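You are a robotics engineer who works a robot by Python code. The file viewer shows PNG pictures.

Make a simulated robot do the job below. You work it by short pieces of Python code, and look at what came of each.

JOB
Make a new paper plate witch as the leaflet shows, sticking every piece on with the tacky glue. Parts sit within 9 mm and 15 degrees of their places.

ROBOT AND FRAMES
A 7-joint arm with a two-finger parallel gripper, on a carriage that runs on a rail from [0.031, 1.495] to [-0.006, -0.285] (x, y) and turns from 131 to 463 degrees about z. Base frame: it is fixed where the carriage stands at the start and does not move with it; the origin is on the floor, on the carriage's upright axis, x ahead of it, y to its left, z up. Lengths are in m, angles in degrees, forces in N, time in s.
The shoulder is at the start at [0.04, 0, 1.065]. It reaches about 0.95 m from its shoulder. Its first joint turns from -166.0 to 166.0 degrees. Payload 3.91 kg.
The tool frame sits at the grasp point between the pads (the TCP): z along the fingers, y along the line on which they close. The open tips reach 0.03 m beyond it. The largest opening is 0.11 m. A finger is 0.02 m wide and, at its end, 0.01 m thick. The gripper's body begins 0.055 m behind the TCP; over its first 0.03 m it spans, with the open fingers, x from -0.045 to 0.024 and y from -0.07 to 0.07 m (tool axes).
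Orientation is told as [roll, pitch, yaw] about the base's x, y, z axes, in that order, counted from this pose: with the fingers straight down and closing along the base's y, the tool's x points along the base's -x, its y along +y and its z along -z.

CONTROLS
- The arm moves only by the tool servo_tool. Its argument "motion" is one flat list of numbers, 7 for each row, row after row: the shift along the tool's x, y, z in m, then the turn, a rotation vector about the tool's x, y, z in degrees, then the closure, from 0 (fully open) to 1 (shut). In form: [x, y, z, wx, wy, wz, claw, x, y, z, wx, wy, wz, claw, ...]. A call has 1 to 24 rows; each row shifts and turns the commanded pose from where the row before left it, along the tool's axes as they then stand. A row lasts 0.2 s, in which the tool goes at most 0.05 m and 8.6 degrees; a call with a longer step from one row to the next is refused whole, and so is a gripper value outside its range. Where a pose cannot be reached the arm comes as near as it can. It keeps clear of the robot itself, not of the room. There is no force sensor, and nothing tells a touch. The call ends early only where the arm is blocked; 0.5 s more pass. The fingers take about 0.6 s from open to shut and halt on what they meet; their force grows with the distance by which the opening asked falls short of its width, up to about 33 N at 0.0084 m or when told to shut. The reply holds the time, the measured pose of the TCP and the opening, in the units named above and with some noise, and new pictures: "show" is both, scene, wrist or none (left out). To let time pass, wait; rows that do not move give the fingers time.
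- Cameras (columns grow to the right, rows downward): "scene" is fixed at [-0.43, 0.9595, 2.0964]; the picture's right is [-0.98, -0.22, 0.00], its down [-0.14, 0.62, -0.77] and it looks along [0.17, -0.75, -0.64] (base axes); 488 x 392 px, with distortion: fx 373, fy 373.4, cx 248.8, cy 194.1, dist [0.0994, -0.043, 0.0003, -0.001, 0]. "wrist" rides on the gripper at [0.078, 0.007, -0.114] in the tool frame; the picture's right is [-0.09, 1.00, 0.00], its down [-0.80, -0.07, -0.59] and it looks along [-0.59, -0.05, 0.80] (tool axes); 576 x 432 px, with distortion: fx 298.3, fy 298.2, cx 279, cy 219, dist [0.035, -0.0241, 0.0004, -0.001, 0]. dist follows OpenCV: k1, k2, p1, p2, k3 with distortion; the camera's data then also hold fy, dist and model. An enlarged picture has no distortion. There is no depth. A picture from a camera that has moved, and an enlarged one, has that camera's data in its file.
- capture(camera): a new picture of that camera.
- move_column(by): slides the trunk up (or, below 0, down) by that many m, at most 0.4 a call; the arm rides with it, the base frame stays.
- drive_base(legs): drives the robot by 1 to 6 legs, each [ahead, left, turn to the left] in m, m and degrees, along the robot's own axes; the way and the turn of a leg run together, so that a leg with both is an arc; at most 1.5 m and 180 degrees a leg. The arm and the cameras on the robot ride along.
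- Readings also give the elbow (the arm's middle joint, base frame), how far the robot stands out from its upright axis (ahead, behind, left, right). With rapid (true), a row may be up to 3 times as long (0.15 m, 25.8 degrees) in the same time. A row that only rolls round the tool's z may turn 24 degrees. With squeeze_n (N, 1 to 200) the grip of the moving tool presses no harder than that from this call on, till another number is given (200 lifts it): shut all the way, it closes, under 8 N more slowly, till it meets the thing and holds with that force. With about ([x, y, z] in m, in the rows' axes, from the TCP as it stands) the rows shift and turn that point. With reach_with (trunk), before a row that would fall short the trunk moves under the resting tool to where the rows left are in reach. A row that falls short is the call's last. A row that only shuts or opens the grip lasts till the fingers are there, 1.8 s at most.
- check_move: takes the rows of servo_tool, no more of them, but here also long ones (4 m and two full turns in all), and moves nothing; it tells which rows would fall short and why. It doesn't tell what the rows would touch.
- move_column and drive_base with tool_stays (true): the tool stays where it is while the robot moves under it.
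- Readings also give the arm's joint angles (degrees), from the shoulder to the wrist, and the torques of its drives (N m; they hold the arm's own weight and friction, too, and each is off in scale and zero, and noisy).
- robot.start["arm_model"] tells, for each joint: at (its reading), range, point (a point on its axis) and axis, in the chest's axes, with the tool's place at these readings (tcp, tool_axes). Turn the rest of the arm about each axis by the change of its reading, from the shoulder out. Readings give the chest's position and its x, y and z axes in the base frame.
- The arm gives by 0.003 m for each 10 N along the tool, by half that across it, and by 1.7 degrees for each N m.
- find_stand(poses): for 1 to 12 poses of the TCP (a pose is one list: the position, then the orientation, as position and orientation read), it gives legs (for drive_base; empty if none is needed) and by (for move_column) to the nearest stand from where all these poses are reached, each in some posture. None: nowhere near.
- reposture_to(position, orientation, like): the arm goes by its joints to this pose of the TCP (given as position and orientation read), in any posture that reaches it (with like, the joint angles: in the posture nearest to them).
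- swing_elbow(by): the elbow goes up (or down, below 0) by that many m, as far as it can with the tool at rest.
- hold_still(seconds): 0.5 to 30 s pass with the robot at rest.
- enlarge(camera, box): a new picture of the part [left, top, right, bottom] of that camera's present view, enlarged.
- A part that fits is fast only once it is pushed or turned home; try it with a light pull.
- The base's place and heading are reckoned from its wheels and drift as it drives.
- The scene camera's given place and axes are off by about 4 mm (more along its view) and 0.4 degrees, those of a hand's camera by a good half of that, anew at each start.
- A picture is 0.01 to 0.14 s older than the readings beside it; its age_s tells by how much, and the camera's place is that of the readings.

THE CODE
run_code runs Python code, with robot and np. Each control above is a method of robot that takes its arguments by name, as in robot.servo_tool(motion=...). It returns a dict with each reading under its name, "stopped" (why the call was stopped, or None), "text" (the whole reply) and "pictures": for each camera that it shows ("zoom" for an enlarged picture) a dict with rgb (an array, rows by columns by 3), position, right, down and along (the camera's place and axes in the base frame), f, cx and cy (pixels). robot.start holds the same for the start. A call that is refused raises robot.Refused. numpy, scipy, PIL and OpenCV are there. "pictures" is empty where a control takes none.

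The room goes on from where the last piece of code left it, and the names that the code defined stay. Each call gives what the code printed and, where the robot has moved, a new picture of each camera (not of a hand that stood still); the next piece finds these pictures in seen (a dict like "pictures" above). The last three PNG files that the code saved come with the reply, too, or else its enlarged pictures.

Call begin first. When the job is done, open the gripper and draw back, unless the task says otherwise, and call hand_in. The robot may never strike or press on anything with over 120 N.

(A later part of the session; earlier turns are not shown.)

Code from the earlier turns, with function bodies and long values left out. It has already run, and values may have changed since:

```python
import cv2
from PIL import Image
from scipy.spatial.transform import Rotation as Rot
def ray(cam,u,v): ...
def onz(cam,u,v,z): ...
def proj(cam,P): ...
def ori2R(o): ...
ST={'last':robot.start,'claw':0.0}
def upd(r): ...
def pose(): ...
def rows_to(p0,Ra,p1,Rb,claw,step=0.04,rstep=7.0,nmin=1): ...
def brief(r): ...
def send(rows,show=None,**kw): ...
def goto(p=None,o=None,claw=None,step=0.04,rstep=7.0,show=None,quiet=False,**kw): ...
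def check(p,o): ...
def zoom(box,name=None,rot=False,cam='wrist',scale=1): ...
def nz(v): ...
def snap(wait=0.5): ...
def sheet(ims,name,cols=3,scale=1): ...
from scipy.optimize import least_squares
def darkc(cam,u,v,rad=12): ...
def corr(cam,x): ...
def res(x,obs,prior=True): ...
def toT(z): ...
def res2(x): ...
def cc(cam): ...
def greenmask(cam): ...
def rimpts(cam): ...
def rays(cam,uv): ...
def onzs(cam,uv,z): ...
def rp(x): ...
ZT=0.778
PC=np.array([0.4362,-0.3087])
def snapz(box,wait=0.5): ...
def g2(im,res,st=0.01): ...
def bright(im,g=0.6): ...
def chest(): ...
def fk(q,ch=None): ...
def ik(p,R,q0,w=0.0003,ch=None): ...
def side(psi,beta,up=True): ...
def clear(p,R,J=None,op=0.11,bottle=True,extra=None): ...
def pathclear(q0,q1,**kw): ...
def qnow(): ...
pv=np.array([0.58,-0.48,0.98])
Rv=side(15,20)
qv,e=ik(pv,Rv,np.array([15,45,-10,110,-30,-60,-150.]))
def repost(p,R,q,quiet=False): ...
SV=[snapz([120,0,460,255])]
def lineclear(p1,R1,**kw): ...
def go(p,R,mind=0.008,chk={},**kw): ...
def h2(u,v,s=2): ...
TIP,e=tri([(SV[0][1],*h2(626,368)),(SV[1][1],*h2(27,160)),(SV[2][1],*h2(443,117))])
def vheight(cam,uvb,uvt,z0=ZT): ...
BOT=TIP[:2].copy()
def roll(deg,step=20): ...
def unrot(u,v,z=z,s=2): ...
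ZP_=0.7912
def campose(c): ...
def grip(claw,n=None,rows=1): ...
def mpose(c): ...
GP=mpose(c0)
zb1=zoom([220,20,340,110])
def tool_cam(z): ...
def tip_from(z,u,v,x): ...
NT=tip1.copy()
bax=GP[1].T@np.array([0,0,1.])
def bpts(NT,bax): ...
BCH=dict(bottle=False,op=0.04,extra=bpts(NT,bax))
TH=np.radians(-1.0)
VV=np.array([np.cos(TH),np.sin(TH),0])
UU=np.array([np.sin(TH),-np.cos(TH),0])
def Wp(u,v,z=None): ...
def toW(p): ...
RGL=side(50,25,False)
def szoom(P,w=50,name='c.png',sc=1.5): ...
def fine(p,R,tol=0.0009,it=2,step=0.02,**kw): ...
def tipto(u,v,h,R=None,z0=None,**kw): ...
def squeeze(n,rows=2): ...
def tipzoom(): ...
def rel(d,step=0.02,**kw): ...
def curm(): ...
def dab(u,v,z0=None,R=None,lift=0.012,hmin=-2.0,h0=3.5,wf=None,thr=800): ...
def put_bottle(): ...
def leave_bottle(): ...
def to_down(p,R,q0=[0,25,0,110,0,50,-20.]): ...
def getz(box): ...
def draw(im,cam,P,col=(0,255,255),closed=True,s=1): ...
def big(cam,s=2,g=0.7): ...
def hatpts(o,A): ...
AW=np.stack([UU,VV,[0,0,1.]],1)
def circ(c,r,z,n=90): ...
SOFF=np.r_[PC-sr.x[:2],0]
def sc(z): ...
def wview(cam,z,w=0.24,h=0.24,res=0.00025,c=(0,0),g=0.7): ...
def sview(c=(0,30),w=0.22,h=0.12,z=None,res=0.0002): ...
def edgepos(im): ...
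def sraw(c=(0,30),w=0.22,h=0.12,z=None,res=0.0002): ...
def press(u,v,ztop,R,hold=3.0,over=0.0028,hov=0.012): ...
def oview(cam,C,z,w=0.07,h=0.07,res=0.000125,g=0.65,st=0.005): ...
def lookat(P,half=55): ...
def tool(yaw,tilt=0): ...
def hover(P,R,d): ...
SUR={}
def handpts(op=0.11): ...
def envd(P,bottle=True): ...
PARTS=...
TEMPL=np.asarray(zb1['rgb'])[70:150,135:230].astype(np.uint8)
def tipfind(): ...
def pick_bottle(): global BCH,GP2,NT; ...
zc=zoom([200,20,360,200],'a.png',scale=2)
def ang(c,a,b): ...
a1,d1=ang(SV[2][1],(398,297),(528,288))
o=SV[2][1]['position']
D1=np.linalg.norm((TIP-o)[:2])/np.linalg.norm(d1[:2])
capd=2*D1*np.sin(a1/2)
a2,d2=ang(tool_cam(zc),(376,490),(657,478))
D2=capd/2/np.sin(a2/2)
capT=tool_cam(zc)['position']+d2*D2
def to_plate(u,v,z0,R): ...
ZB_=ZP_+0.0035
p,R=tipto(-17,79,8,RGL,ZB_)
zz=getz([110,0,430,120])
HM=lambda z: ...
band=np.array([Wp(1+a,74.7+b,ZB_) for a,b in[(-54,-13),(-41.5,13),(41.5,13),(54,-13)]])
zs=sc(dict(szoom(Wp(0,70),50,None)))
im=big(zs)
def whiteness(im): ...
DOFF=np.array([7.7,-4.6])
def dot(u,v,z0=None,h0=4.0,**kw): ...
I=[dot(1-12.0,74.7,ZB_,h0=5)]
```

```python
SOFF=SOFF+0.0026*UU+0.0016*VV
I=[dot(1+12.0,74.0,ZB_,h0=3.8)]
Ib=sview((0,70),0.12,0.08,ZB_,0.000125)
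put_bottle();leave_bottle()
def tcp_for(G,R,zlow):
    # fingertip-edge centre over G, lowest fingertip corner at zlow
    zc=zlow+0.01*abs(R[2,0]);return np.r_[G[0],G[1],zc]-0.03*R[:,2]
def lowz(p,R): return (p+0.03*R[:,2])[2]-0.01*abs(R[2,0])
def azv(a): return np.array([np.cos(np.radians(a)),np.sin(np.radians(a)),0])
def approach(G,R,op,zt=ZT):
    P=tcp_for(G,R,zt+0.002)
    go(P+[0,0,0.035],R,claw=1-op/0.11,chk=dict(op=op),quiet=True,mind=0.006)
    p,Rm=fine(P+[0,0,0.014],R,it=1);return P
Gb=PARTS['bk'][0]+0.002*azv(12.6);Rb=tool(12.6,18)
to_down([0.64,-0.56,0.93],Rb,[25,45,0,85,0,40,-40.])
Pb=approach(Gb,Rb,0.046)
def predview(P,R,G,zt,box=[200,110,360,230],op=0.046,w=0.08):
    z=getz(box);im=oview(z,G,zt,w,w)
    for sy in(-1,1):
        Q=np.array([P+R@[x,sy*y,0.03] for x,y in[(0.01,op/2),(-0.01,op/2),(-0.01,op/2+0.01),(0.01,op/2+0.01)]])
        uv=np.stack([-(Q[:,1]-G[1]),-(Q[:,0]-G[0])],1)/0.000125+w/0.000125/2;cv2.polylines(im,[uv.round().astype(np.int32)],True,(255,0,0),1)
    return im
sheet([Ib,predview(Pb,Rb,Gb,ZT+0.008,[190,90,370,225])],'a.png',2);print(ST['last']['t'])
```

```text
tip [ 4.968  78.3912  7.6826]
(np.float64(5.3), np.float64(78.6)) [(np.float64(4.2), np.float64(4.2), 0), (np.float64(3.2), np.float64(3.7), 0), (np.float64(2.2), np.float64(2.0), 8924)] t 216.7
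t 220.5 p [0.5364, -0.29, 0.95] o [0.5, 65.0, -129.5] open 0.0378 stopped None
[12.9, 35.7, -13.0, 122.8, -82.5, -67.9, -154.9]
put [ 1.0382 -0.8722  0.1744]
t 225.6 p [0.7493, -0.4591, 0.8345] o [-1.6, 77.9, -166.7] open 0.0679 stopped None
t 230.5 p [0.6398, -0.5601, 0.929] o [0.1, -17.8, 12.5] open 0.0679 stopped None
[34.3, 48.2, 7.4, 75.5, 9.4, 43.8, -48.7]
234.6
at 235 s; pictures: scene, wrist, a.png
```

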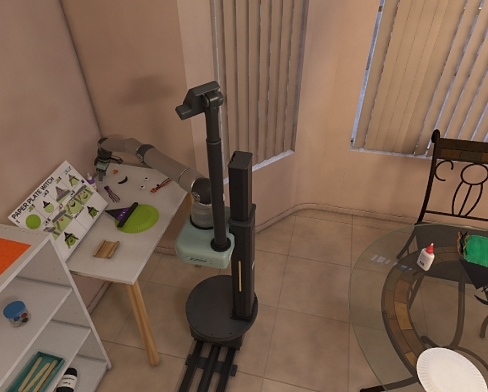

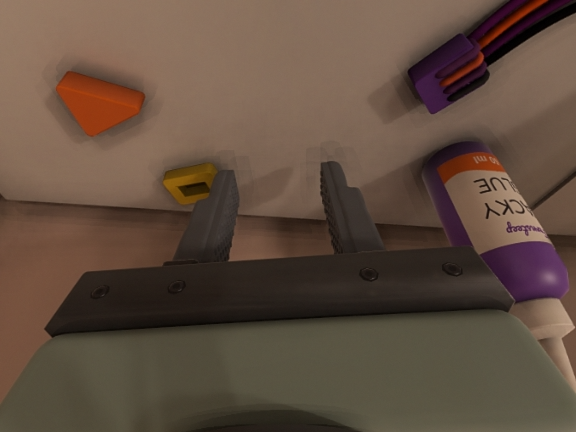

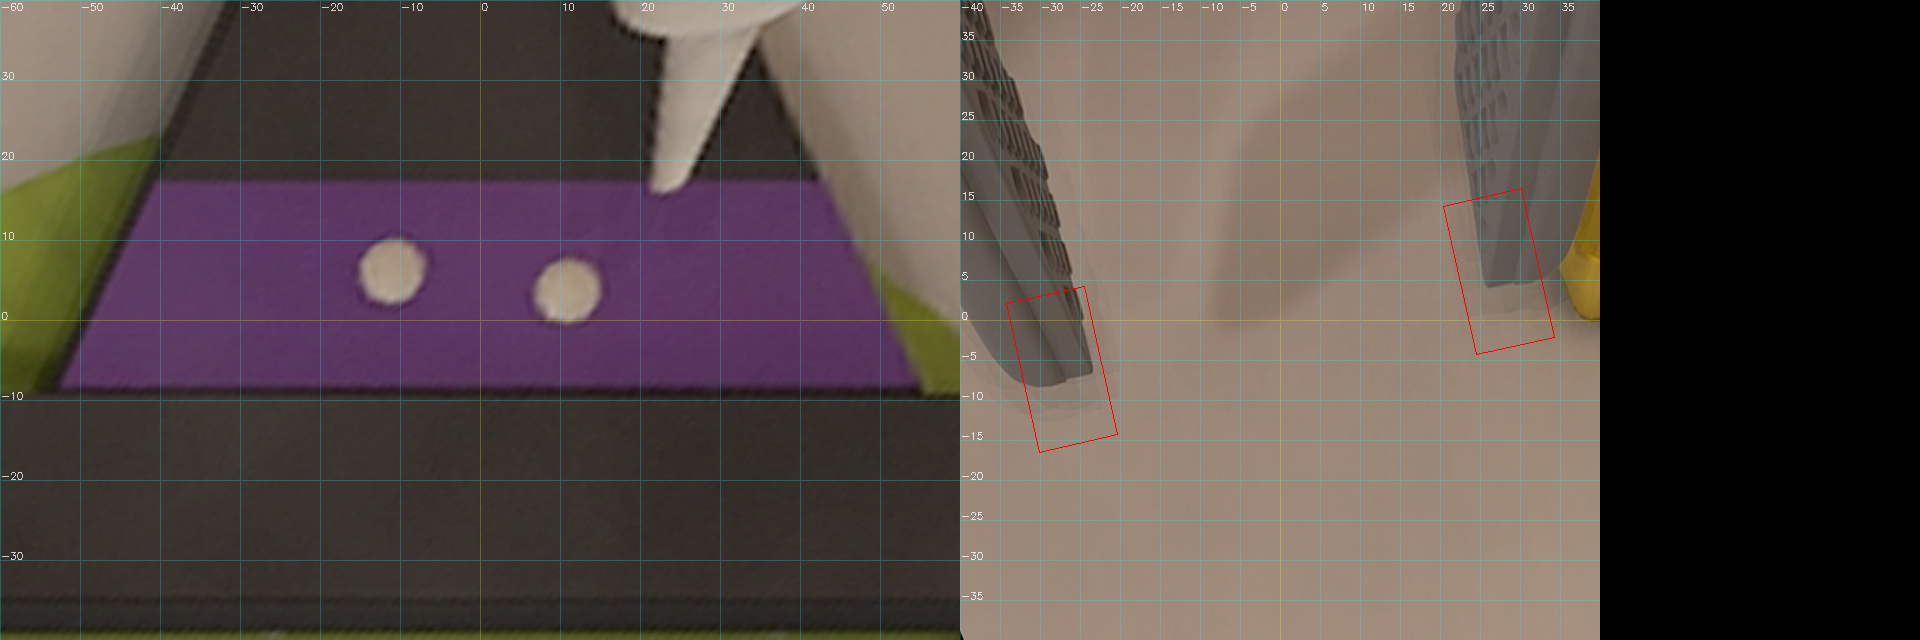

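```python
print(ST['last']['text'])
c=cc(dict(seen['wrist']))
for k,(P,a) in PARTS.items(): print(k,proj(c,P+[0,0,0.01])[0])
print(proj(c,np.r_[BOT,ZT]))
print('buckle',onz(c,195,187,ZT+0.008),'nose',onz(c,100,112,ZT+0.012),'hair',onz(c,450,77,ZT+0.012))
zoom([80,140,160,220],'c.png',False,'scene',2)
```

```text
t: 234.6
position: [0.7565, -0.5677, 0.8256]
orientation: [-0.1, -18.1, 12.2]
opening: 0.0457
joint angles: [27.2, 79.2, 5.2, 29.5, 7.4, 57.4, -42.4]
joint torques: [-0.21, -23.62, 1.2, -6.63, 0.26, 0.04, 0.02]
elbow: [0.3735, -0.4329, 1.0984]
joints allow a turn about the tool's z of: [220.0, -140.0]
trunk travel left (down, up): [-0.511, 0.079]
robot x, y, heading: [-0.0098, -0.2596, -0.1]
stands out: [0.789, 0.209, 1.965, 0.377]
chest position: [-0.0056, -0.2581, 1.0649]
chest axes: [[1.0, -0.0031, 0.0], [0.0031, 1.0, 0.0], [0.0, 0.0, 1.0]]
bk [278.4276 167.7711]
ns [ 96.9138 112.8905]
mo [ 247.8628 -105.9927]
hp [447.4419  82.0607]
ho [271.5815 235.4602]
e1 [  34055.925  -120839.3209]
e2 [-12931.5486 -72931.7018]
wa [246.5654 537.1951]
[[449.7097 165.1266]]
buckle [ 0.7847 -0.6146  0.786 ] nose [ 0.7334 -0.6504  0.79  ] hair [ 0.7003 -0.5008  0.79  ]
at 235 s; pictures: c.png
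```

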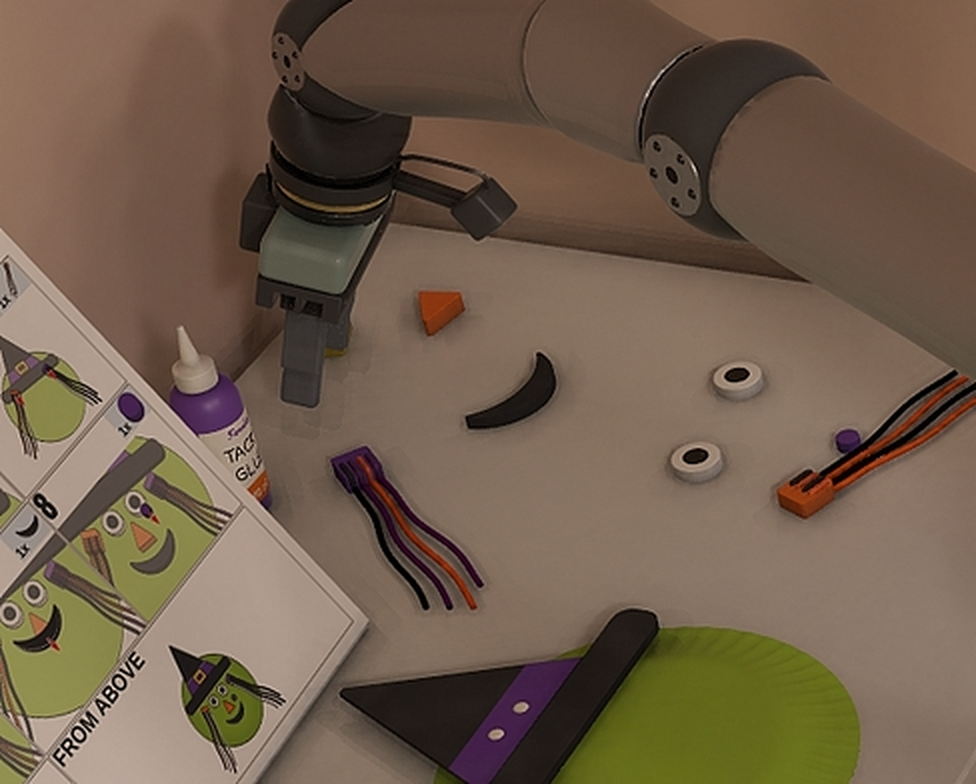

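```python
import glob,os
fs=sorted(glob.glob('[0-9]*_wrist.png'),key=lambda f:int(f.split('_')[0]))
print(fs[-14:])
ims=[]
for f in fs[-9:]:
    im=np.ascontiguousarray(np.array(Image.open(f).convert('RGB')));cv2.putText(im,f,(5,425),0,0.6,(255,255,255),1);ims.append(im)
sheet(ims,'a.png',3)
```

```text
[]
Traceback (most recent call last):
  File "code56", line 8, in <module>
    sheet(ims,'a.png',3)
    ~~~~~^^^^^^^^^^^^^^^
  File "code14", line 13, in sheet
    h=max(i.shape[0] for i in ims);w=max(i.shape[1] for i in ims);rows=(len(ims)+cols-1)//cols
ValueError: max() iterable argument is empty
at 235 s; pictures: none, as the robot has not moved
```

```python
fs=sorted(glob.glob('*.png'));print(len(fs),fs[-25:])
```

```text
3 ['a.png', 'b.png', 'c.png']
at 235 s; pictures: none, as the robot has not moved
```

```python
LOG=[]
def goto(p=None,o=None,claw=None,step=0.04,rstep=7.0,show=None,quiet=False,settle=0.0035,**kw):
    p0,Ra=pose()
    p1=p0 if p is None else np.array(p,float)
    Rb=Ra if o is None else (np.array(o) if np.ndim(o)==2 else ori2R(o))
    if claw is not None: ST['claw']=claw
    r=send(rows_to(p0,Ra,p1,Rb,ST['claw'],step,rstep),show,**kw)
    err=np.array(r['position'])-p1;LOG.append((r['t'],p0,p1,err))
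    if not r['stopped'] and np.linalg.norm(err)>settle:
        for i in range(4):
            pa=np.array(r['position']);r=upd(robot.hold_still(seconds=0.5));d=np.linalg.norm(np.array(r['position'])-pa)
            if d<0.002:break
        e2=np.array(r['position'])-p1
        if np.linalg.norm(err)>0.006: print('  lag',(err*1000).round(1),'->',(e2*1000).round(1))
    if not quiet: brief(r)
    return r
for k in('hpfull','hofull'): print(k,proj(SUR[k],PARTS['bk'][0]+[0,0,0.008]))
p,R=pose()
go(p+[-0.015,-0.035,0.03],R,step=0.02,chk=dict(op=0.046))
BK2=np.array([0.785,-0.615,ZT+0.008]);SUR['bk2']=lookat(BK2,50)
Image.fromarray(oview(SUR['bk2'],BK2,BK2[2])).save('a.png');print(ST['last']['joint angles'])
```

```text
hpfull [[261.7013 222.2732]]
hofull [[-11.8699 288.6673]]
t 235.6 p [0.7401, -0.6026, 0.857] o [-0.1, -18.1, 12.2] open 0.0457 stopped None
[30.1, 77.6, 5.5, 27.8, 7.5, 61.2, -44.8]
at 236 s; pictures: scene, wrist, a.png
```

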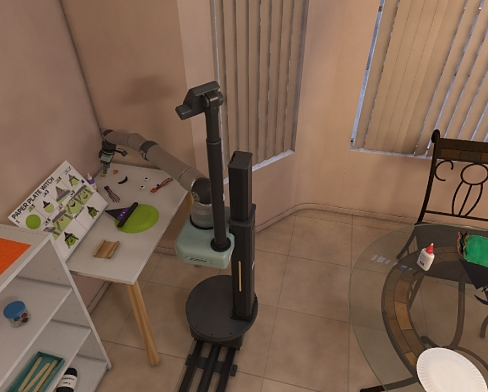

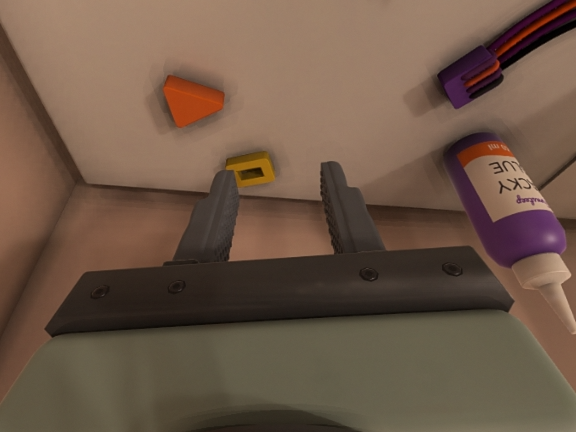

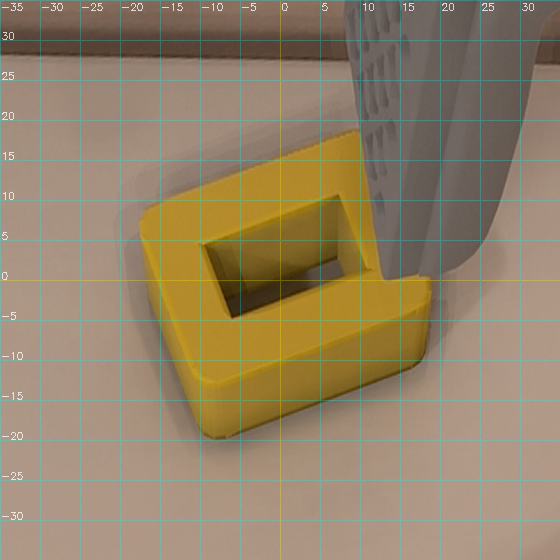

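```python
PARTS['bk']=(np.array([0.7875,-0.6156,ZT]),20.2)
def gshift(t,h=6.3):
    t=np.radians(t);front=min(h/np.tan(t),20*np.cos(t));rear=h*np.tan(t);return (10*np.cos(t)-(front-rear)/3)*1e-3
for t in(34,38,42,46):
    R=tool(20.2,t);G=PARTS['bk'][0]+gshift(t)*azv(20.2);P=tcp_for(G,R,ZT+0.002)
    for dz in(0,0.03):
        q,e=ik(P+[0,0,dz],R,qnow());print(t,dz,round(gshift(t),4),q.round(0),round(e,4),{k:round(v,3) for k,v in clear(P+[0,0,dz],R,fk(q)[2],op=0.046).items()})
```

```text
34 0 0.0066 [ 33.  91.  12.  12.  19.  57. -63.] 0.0092 {'table': 0.002, 'wallY': 0.025, 'wallX': 0.017, 'leaf': 0.148, 'shelf': 0.404, 'bottle': 0.078}
34 0.03 0.0066 [ 33.  89.  12.  12.  18.  59. -62.] 0.0071 {'table': 0.032, 'wallY': 0.025, 'wallX': 0.017, 'leaf': 0.149, 'shelf': 0.405, 'bottle': 0.085}
38 0 0.0068 [ 34.  92.  14.  12.  21.  56. -66.] 0.0043 {'table': 0.002, 'wallY': 0.022, 'wallX': 0.017, 'leaf': 0.155, 'shelf': 0.407, 'bottle': 0.08}
38 0.03 0.0068 [ 34.  89.  12.  12.  22.  58. -65.] 0.0019 {'table': 0.032, 'wallY': 0.022, 'wallX': 0.017, 'leaf': 0.157, 'shelf': 0.407, 'bottle': 0.087}
42 0 0.007 [ 36.  91.  21.  15.  19.  53. -70.] 0.0 {'table': 0.002, 'wallY': 0.02, 'wallX': 0.018, 'leaf': 0.163, 'shelf': 0.411, 'bottle': 0.083}
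42 0.03 0.007 [ 38.  85.  22.  23.  18.  51. -70.] 0.0 {'table': 0.032, 'wallY': 0.02, 'wallX': 0.018, 'leaf': 0.166, 'shelf': 0.417, 'bottle': 0.089}
46 0 0.0071 [ 40.  88.  26.  25.  20.  46. -76.] 0.0 {'table': 0.002, 'wallY': 0.018, 'wallX': 0.018, 'leaf': 0.172, 'shelf': 0.422, 'bottle': 0.087}
46 0.03 0.0071 [ 41.  84.  26.  30.  20.  46. -75.] 0.0 {'table': 0.032, 'wallY': 0.018, 'wallX': 0.018, 'leaf': 0.174, 'shelf': 0.426, 'bottle': 0.091}
at 236 s; pictures: none, as the robot has not moved
```

```python
for t in(28,32):
    R=tool(-15.0,t);G=PARTS['bk'][0]+0.006*azv(-15);P=tcp_for(G,R,ZT+0.002)
    for dz in(0,0.03):
        q,e=ik(P+[0,0,dz],R,qnow());print(t,dz,round(gshift(t),4),q.round(0),round(e,4),{k:round(v,3) for k,v in clear(P+[0,0,dz],R,fk(q)[2],op=0.05).items()})
Rd=tool(-15,32);Gd=PARTS['bk'][0]+0.006*azv(-15);Pd=tcp_for(Gd,Rd,ZT+0.002)
go(Pd+[0,0,0.03],Rd,claw=1-0.052/0.11,chk=dict(op=0.052),step=0.02,rstep=6)
p,R=fine(Pd+[0,0,0.013],Rd,it=1,step=0.012);print((p-Pd)*1000)
Image.fromarray(predview(Pd,Rd,Gd,ZT+0.008,[190,90,370,225],op=0.052)).save('a.png');print(ST['last']['joint angles'])
```

```text
28 0 0.006 [ 26.  81.  -2.  29.  10.  42. -17.] 0.0 {'table': 0.002, 'wallY': 0.058, 'wallX': 0.019, 'leaf': 0.099, 'shelf': 0.386, 'bottle': 0.053}
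28 0.03 0.006 [ 26.  78.  -2.  32.  10.  43. -17.] 0.0 {'table': 0.032, 'wallY': 0.058, 'wallX': 0.019, 'leaf': 0.113, 'shelf': 0.385, 'bottle': 0.055}
32 0 0.0064 [ 27.  77.  -1.  40.  14.  32. -21.] 0.0 {'table': 0.002, 'wallY': 0.059, 'wallX': 0.019, 'leaf': 0.11, 'shelf': 0.386, 'bottle': 0.053}
32 0.03 0.0064 [ 26.  74.  -2.  41.  14.  34. -21.] 0.0 {'table': 0.032, 'wallY': 0.059, 'wallX': 0.019, 'leaf': 0.124, 'shelf': 0.385, 'bottle': 0.054}
t 237.6 p [0.7781, -0.6143, 0.8407] o [0.1, -31.7, -14.7] open 0.0519 stopped None
[-0.2361 -0.8917 13.7626]
[26.8, 75.9, -0.3, 39.8, 11.6, 33.7, -19.6]
at 239 s; pictures: scene, wrist, a.png
```

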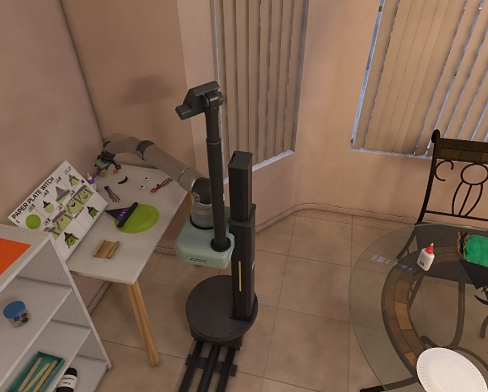

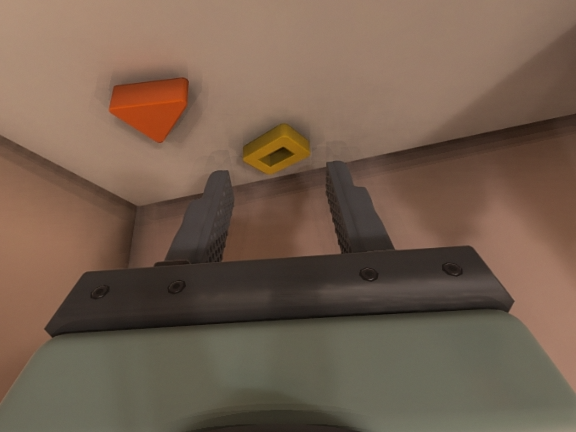

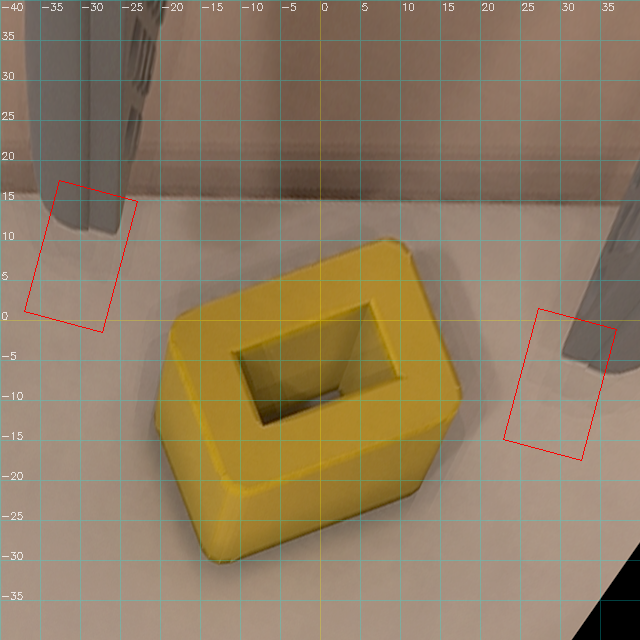

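```python
Pd=tcp_for(Gd+0.0015*azv(-15),Rd,ZT+0.0015)
p,R=fine(Pd,Rd,it=1,step=0.008);print((p-Pd)*1000,ST['last']['joint torques'])
grip(1.0,10)
pg,Rgk=curm();z0=getz([210,130,350,235])
rel([0,0,0.012],step=0.012)
z1=getz([210,130,350,235]);sheet([z0,z1],'a.png',2);print(ST['last']['opening'])
```

```text
[0.7358 0.5694 0.1512] [-0.33, -22.46, 0.47, -5.92, 0.12, -0.14, -0.01]
t 241.8 p [0.7795, -0.6125, 0.8103] o [0.0, -32.2, -14.9] open 0.036 stopped None
0.036
at 243 s; pictures: scene, wrist, a.png
```

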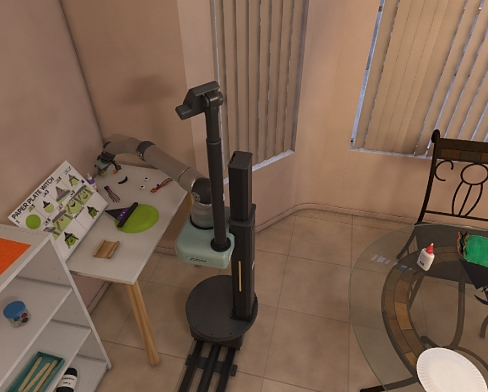

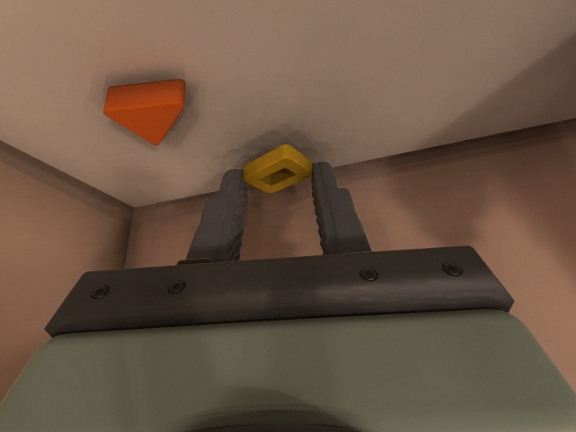

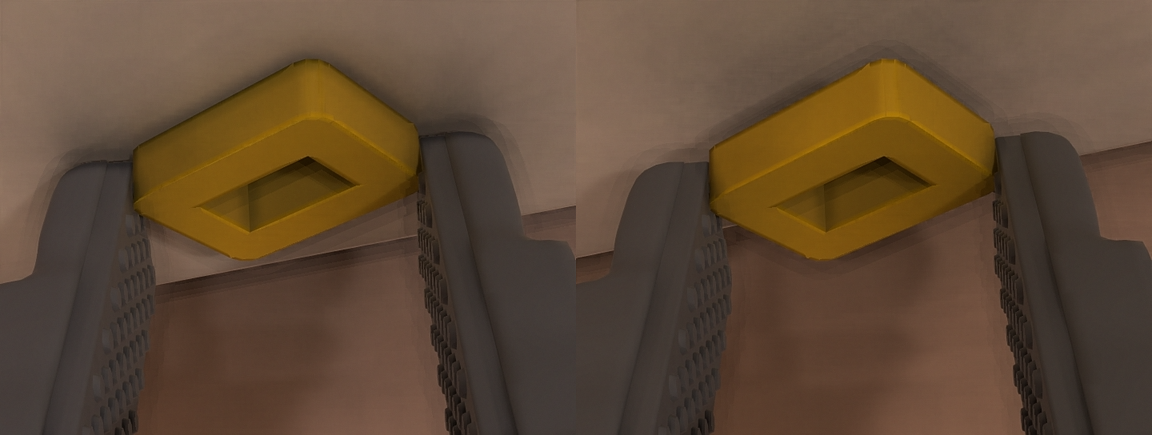

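```python
NEW=np.array([0.585,-0.505,ZT]);Pn=pg+(NEW-PARTS['bk'][0])
go(pg+[-0.05,0.01,0.035],Rd,chk=dict(op=0.036),step=0.02,quiet=True)
go(Pn+[0,0,0.02],Rd,chk=dict(op=0.036),step=0.035,quiet=True)
fine(Pn+[0,0,0.004],Rd,it=0);goto(Pn-[0,0,0.0005],Rd,quiet=True);print((curm()[0]-Pn)*1000)
grip(1-0.048/0.11)
rel([0,0,0.02])
Rb=tool(20.2,0);Pb=tcp_for(NEW,Rb,ZT+0.002)
go(Pb+[0,0,0.022],Rb,chk=dict(op=0.048),rstep=8,quiet=True)
Image.fromarray(predview(Pb,Rb,NEW,ZT+0.008,[190,90,370,225],op=0.048)).save('a.png');print(ST['last']['t'])
```

```text
[ 1.2409 -0.0331  0.4071]
t 247.1 p [0.578, -0.5011, 0.8104] o [0.1, -31.6, -14.9] open 0.0481 stopped None
249.6
at 250 s; pictures: scene, wrist, a.png
```

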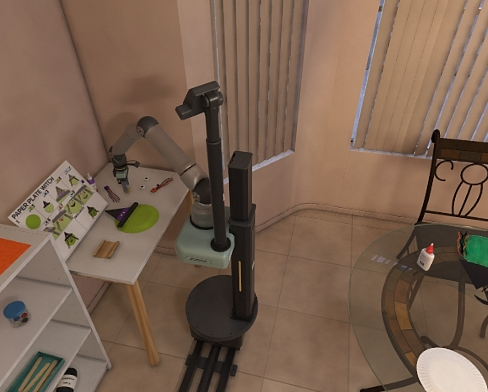

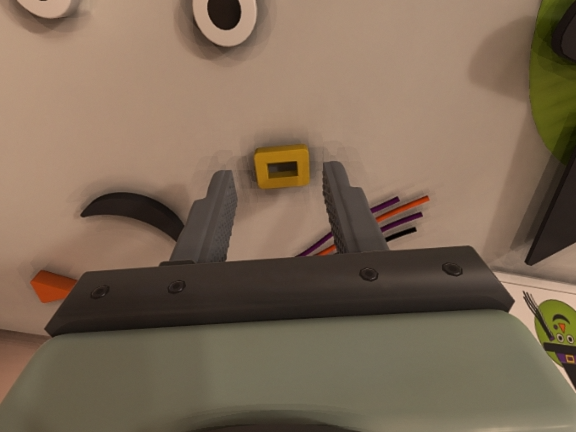

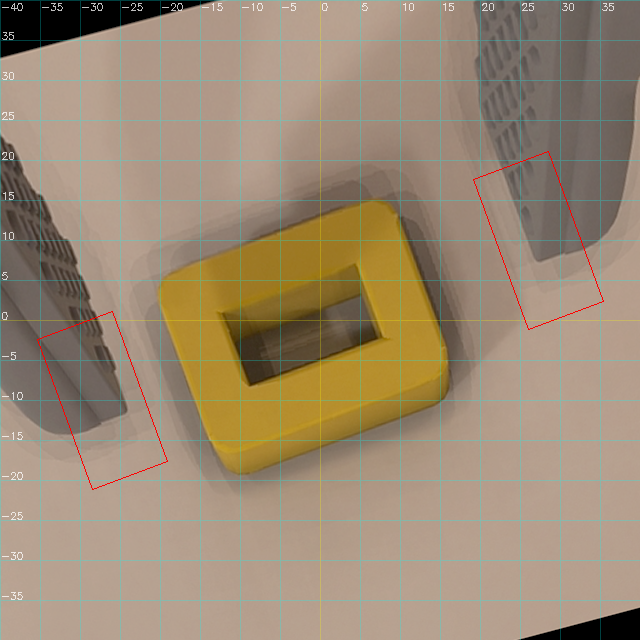

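```python
HELD={}
def take(ref,ang,G,R,zl=0.0025,n=12,yoff=None):
    P=tcp_for(G,R,ZT+zl)
    fine(P+[0,0,0.010],R,it=0)
    p,Rm=fine(P,R,it=1,step=0.01);print('take err',((p-P)*1000).round(1))
    grip(1.0,n);pg,Rg=curm()
    off=Rg.T@(np.array(ref)-pg)
    if yoff is not None: off[1]=yoff
    HELD.update(off=off,R=R,Rm=Rg,ang=ang,z0=getz([190,110,370,245]),op=ST['last']['opening'])
    rel([0,0,0.03],step=0.015);HELD['z1']=getz([190,110,370,245]);print('off',off,'open',ST['last']['opening'])
def place_pose(u,v,ang,zs):
    R=Rot.from_euler('z',ang+np.degrees(TH)-HELD['ang'],degrees=True).as_matrix()@HELD['R']
    return Wp(u,v,zs)-R@HELD['off'],R
def carry(u,v,ang,zs,hz=0.035,ex=None):
    P,R=place_pose(u,v,ang,zs);p,_=pose();chk=dict(op=HELD['op'])
    if p[2]<P[2]+hz-0.003: goto([p[0],p[1],P[2]+hz],None,quiet=True,step=0.02)
    go(P+[0,0,hz],R,chk=chk,quiet=True,step=0.04,rstep=8)
    p,Rm=fine(P+[0,0,0.007],R,it=1,step=0.015);print('hover err',((p-P)*1000).round(1),'t',ST['last']['t'],ST['last']['joint angles']);return P,R
def setdown(P,R,hold=4.0,over=0.002,relop=0.005):
    p,Rm=fine(P+[0,0,0.003],R,it=0);tq0=np.array(ST['last']['joint torques']);zc=p[2]
    d=P-p;d[2]-=over;d[:2]=np.clip(d[:2],-0.002,0.002)*0.6;rel(d,step=0.003,settle=0.01);zc+=d[2]
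    for i in range(4):
        r=upd(robot.hold_still(seconds=0.5));p2=curm()[0];dq=(np.array(r['joint torques'])-tq0)[[1,3]]
        print('  z err',round((p2[2]-P[2])*1000,1),'behind cmd',round((p2[2]-zc)*1000,1),'dtq',dq,'t',r['t'])
        if p2[2]-zc>0.0012 and dq[0]>1.2: break
        rel([0,0,-0.001],settle=0.01);zc-=0.001
    upd(robot.hold_still(seconds=hold))
    print('  final',((p2-P)*1000).round(1))
    rel([0,0,max(0,p2[2]-zc-0.0008)],settle=0.01)
    grip(1-(HELD['op']+relop)/0.11)
    rel([0,0,0.025],step=0.01)
BKn=np.array([0.5845,-0.5026,ZT])
take(BKn,19.7,BKn,tool(19.7),yoff=0)
P_,R_=carry(1,75.3,0,ZB_)
z=getz([190,110,370,245]);sheet([HELD['z0'],HELD['z1'],z,wview(z,ZB_+0.015,0.07,0.054,0.000125,(1,75.3))],'a.png',2)
```

```text
take err [-1.5  0.6  0.4]
t 253.6 p [0.5829, -0.5024, 0.8113] o [0.1, 0.2, 19.4] open 0.0313 stopped None
off [-0.0015  0.      0.0329] open 0.0313
hover err [-0.7  0.8  6.7] t 258.4 [4.9, 39.3, -1.2, 111.7, 1.2, 29.2, -5.9]
at 258 s; pictures: scene, wrist, a.png
```

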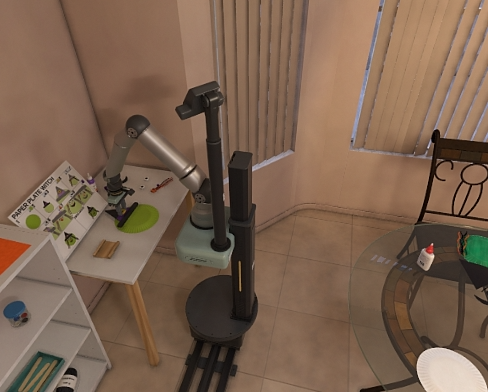

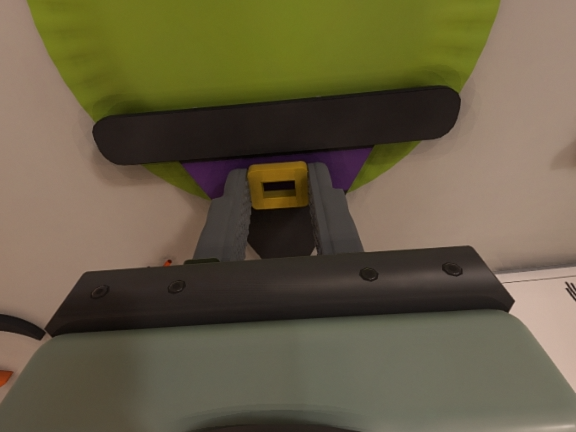

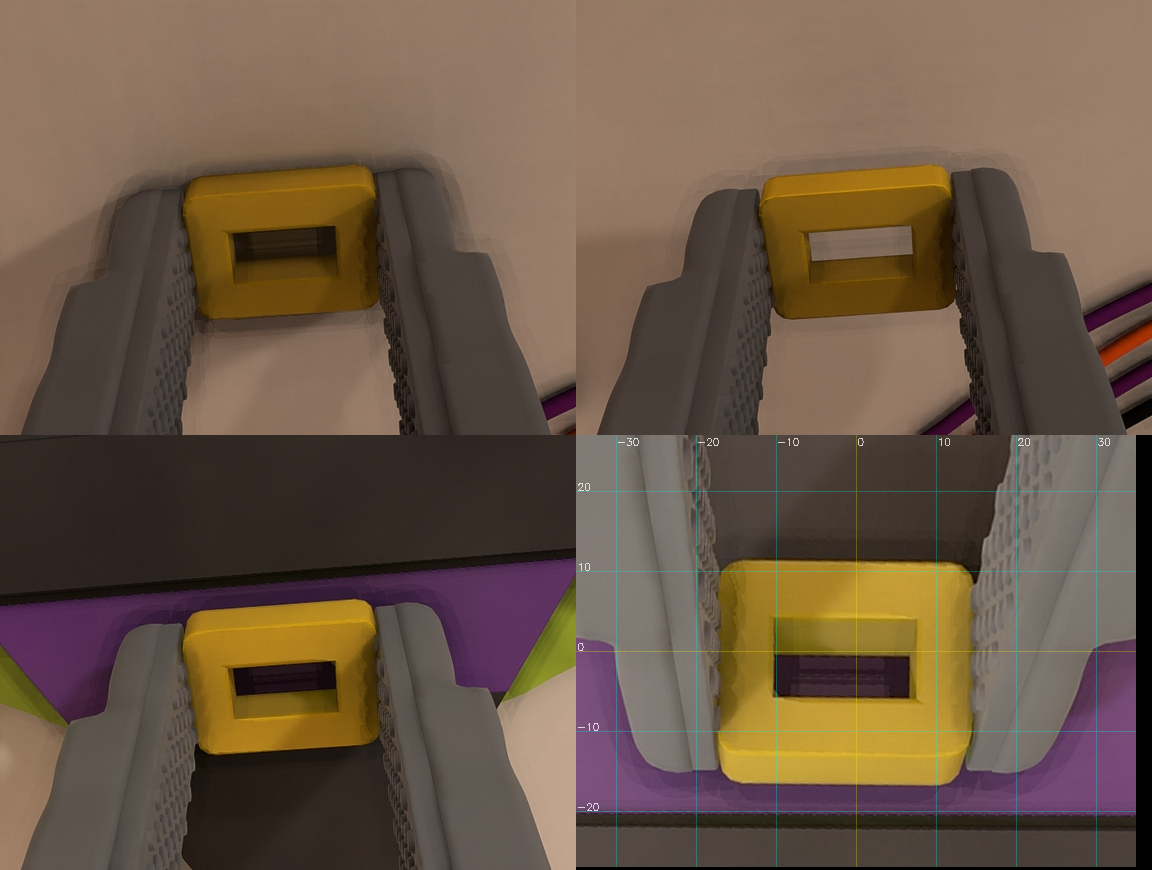

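```python
e0=edgepos(sraw())
setdown(P_+np.array([0.0005,-0.0007,0]),R_)
print(e0,edgepos(sraw()))
go([0.47,-0.31,0.90],tool(0),claw=0.0,quiet=True)
c,z=snapz([150,40,410,235])
Image.fromarray(wview(z,ZB_+0.008,0.2,0.12,0.0002,(0,60))).save('a.png')
```

```text
z err -2.8 behind cmd -0.8 dtq [0.18 1.01] t 260.5
  z err -2.8 behind cmd 0.2 dtq [1.2  0.64] t 261.4
  z err -2.8 behind cmd 1.2 dtq [0.87 1.3 ] t 262.2
  z err -2.5 behind cmd 2.5 dtq [1.84 0.95] t 263.0
  final [-1.2  0.9 -2.5]
t 268.0 p [0.5098, -0.3113, 0.8252] o [0.1, -0.2, -1.0] open 0.0363 stopped None
[np.float64(3.51), np.float64(3.45), np.float64(3.46), np.float64(101.43)] [np.float64(3.25), np.float64(3.43), np.float64(3.62), np.float64(103.61)]
at 271 s; pictures: scene, wrist, a.png
```

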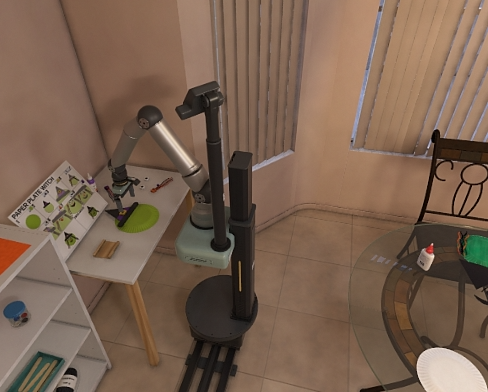

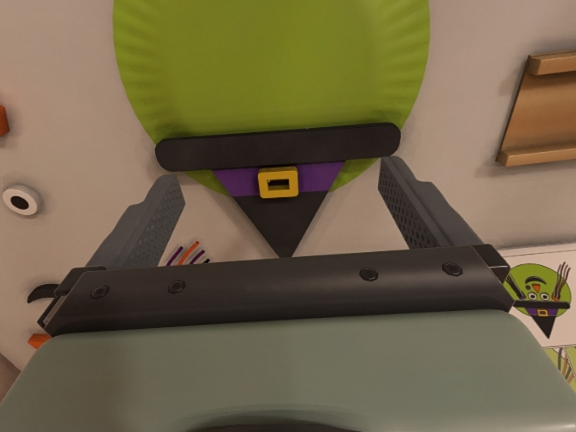

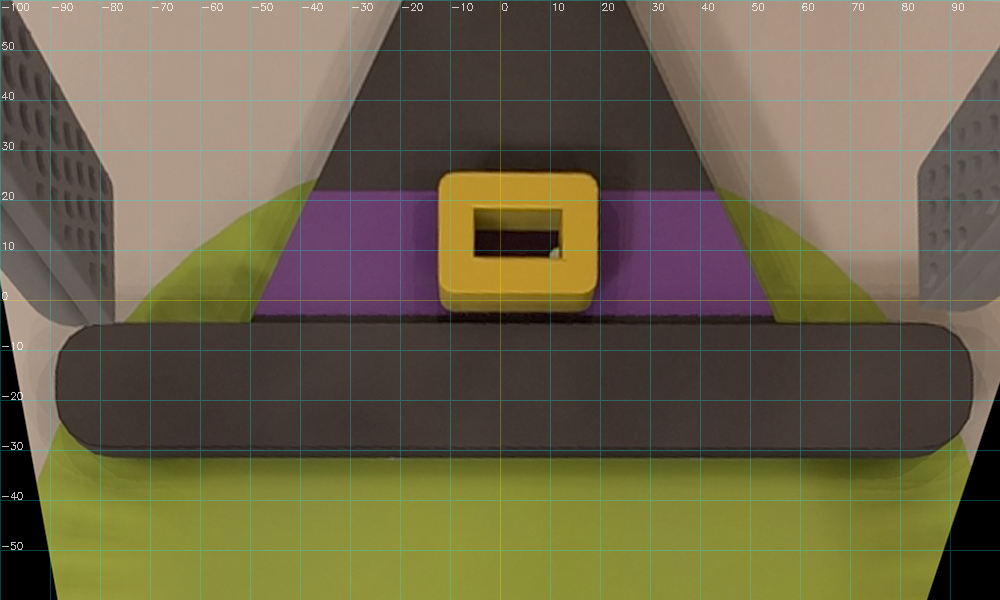

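```python
def rimfit(cam,r=0.1094,z=ZT+0.0005):
    P=onzs(cam,rimpts(cam),z);d=np.linalg.norm(P[:,:2]-PC,axis=1);P=P[abs(d-r)<0.008]
    s=least_squares(lambda x:np.linalg.norm(P[:,:2]-x[:2],axis=1)-x[2],[*PC,r],loss='cauchy',f_scale=0.0005);return s.x,len(P)
def scene_rim(): return rimfit(sc(dict(szoom(Wp(0,0),80,None))))
print('wrist rim',rimfit(c),'scene rim',scene_rim(),PC)
PC=PC+0.0022*UU[:2]
press(1.5,73.5,ZB_+0.008,tool(-1),hold=4)
def probe(x,y,zexp,R=None):
    R=tool(0) if R is None else R;P=np.array([x,y,zexp+0.03])
    go(P+[0,0,0.025],R,claw=1.0,quiet=True,chk=dict(op=0.0));p,_=fine(P+[0,0,0.005],R,it=1);zc=p[2];tq0=np.array(ST['last']['joint torques']);out=[]
    for i in range(9):
        rel([0,0,-0.001],settle=0.01);zc-=0.001;r=upd(robot.hold_still(seconds=0.5));p2=curm()[0];dq=r['joint torques'][1]-tq0[1]
        out.append((round((zc-0.03-zexp)*1000,1),round((p2[2]-0.03-zexp)*1000,1),round(dq,1)))
        if p2[2]-zc>0.0018 and dq>1.5:break
    print((x,y),[tuple(map(float,o)) for o in out]);rel([0,0,0.035],step=0.02)
rel([0,0,0.02])
probe(0.585,-0.505,ZT)
probe(*Wp(0,-20)[:2],ZP_)
print(scene_rim())
```

```text
wrist rim (array([ 0.4343, -0.3111,  0.1095]), 90) scene rim (array([ 0.4358, -0.3134,  0.1087]), 148) [ 0.4362 -0.3087]
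press (1.5, 73.5) tip z 0.8034 expected 0.8027 dtq [3.02 0.81] t 278.3
(0.585, -0.505) [(3.7, 3.2, 0.6), (2.7, 3.2, 0.8), (1.7, 1.6, 1.0), (0.7, 1.0, 2.2), (-0.3, 1.0, 2.9), (-1.3, 1.0, 4.1)]
(np.float64(0.41616465080271015), np.float64(-0.31055061680059837)) [(4.3, 5.4, 0.1), (3.3, 2.6, 0.2), (2.3, 2.5, -0.3), (1.3, 1.4, 0.2), (0.3, 1.3, 0.5), (-0.7, 1.4, 1.0), (-1.7, 1.3, 1.6)]
(array([ 0.436 , -0.3166,  0.1088]), 145)
at 299 s; pictures: scene, wrist, 534_zoom.png, 594_zoom.png
```

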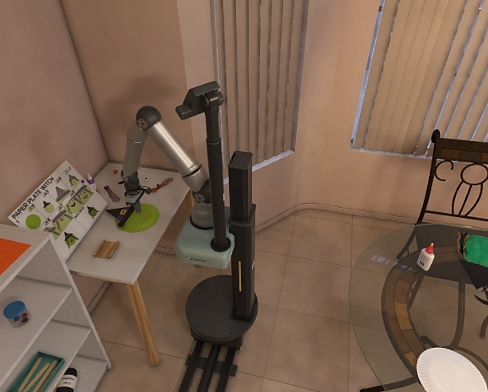

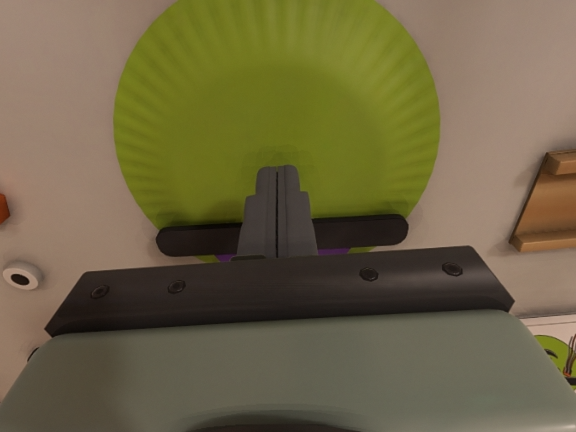

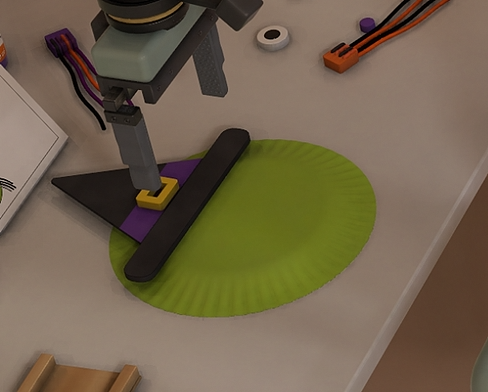

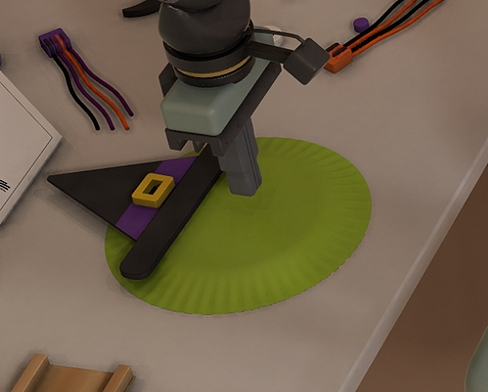

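```python
def frame_update(poses=(([0.40,-0.31,0.95],0),([0.43,-0.33,0.95],25)),apply=True):
    global PC
    F=[]
    for p,y in poses:
        go(p,tool(y),claw=1.0,quiet=True);c=cc(snap());f,n=rimfit(c,z=ZT+0.001);F.append(f);print(f,n)
    if apply: PC=np.mean(F,0)[:2]
    return c
c=frame_update()
def scene_feat():
    im=sraw((0,10),0.30,0.30,ZT,0.0004);return im
print(PC,scene_rim())
go([0.45,-0.31,0.95],tool(0),claw=0.0,quiet=True);c,z=snapz([120,0,440,240])
sheet([wview(z,ZB_+0.001,0.24,0.2,0.0003,(0,60)),wview(z,ZB_+0.009,0.24,0.2,0.0003,(0,60))],'a.png',2)
```

```text
[ 0.4339 -0.3137  0.109 ] 149
[ 0.4345 -0.3132  0.1091] 103
[ 0.4342 -0.3135] (array([ 0.436 , -0.3165,  0.1088]), 146)
at 304 s; pictures: scene, wrist, a.png
```

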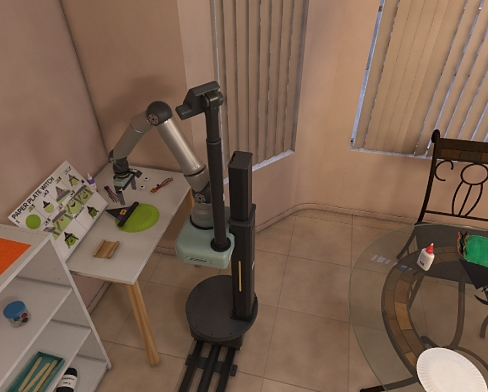

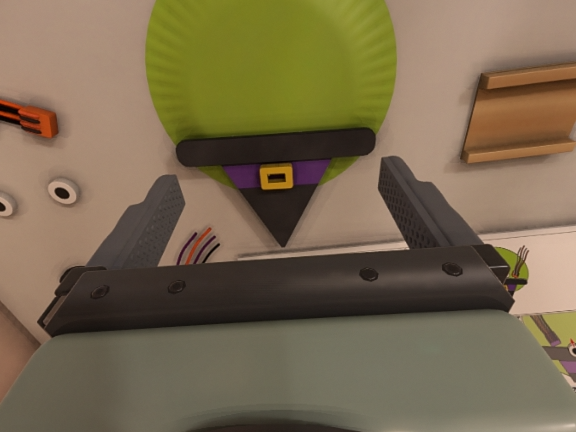

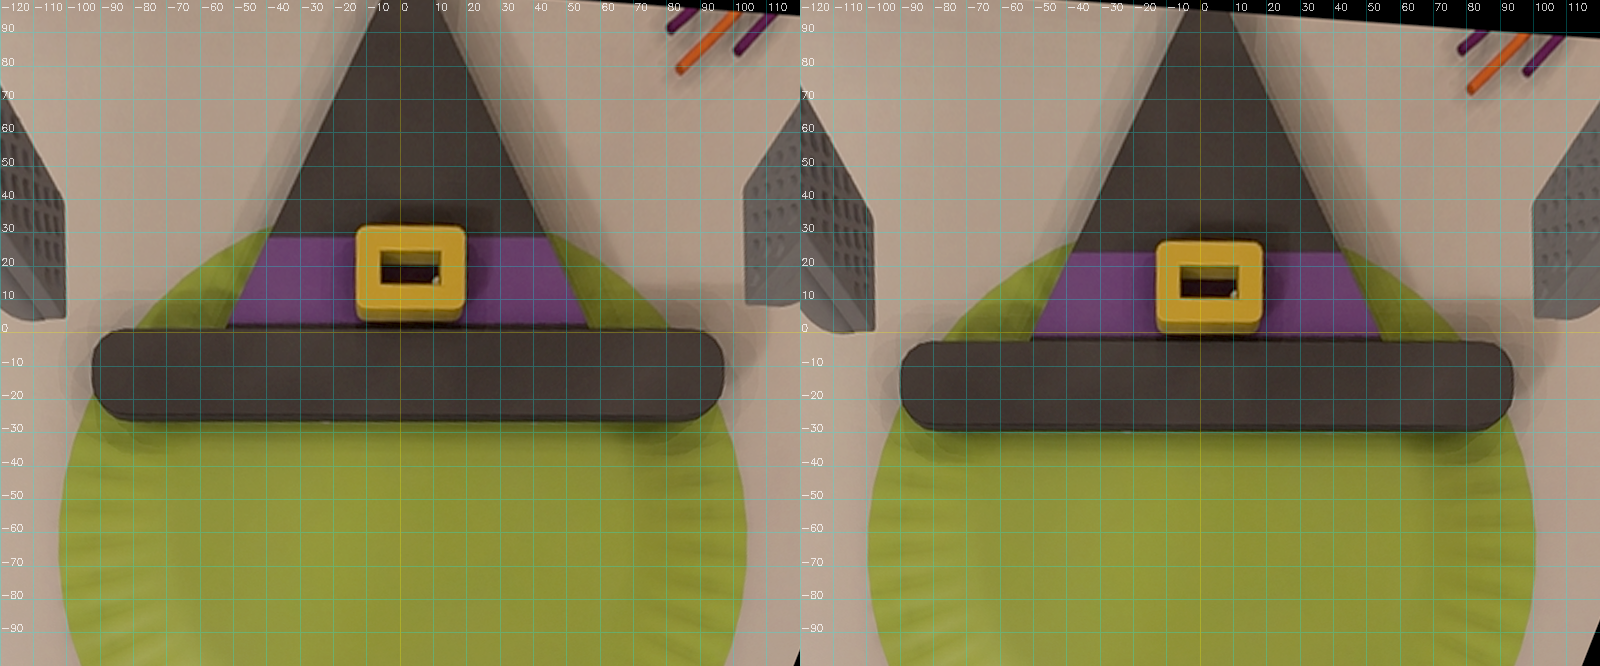

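```python
SR0=scene_rim()[0][:2]-PC
def scene_pc(): return scene_rim()[0][:2]-SR0
def sfull(c=(0,20),z=None,w=0.26,h=0.3,res=0.0004): return wview(sc(dict(szoom(Wp(0,20),80,None))),ZP_+0.005 if z is None else z,w,h,res,c)
def nudge(u,v,du,dv,ztip,R):
    P=Wp(u,v,ztip+0.03)
    go(P+[0,0,0.03],R,claw=1.0,quiet=True,chk=dict(op=0.0));fine(P+[0,0,0.012],R,it=1);fine(P,R,it=0,step=0.008)
    a=scene_pc();d=(du*UU+dv*VV)*1e-3
    rel(d,step=0.002);upd(robot.hold_still(seconds=0.5));rel(-d*0.7,step=0.004);rel([0,0,0.035],step=0.015)
    b=scene_pc();print('plate moved (u,v) mm',((b-a)@UU[:2]*1000).round(1),((b-a)@VV[:2]*1000).round(1))
nudge(2,101.5,0,-7,0.7955+0.0035,tool(-1))
go([0.45,-0.31,0.95],tool(0),claw=0.0,quiet=True);PC=scene_pc();print(PC);c,z=snapz([120,0,440,240])
sheet([wview(z,ZB_+0.001,0.24,0.2,0.0003,(0,60)),wview(z,ZB_+0.009,0.24,0.2,0.0003,(0,60))],'a.png',2)
```

```text
plate moved (u,v) mm -0.1 -2.8
[ 0.4315 -0.3133]
at 314 s; pictures: scene, wrist, a.png
```

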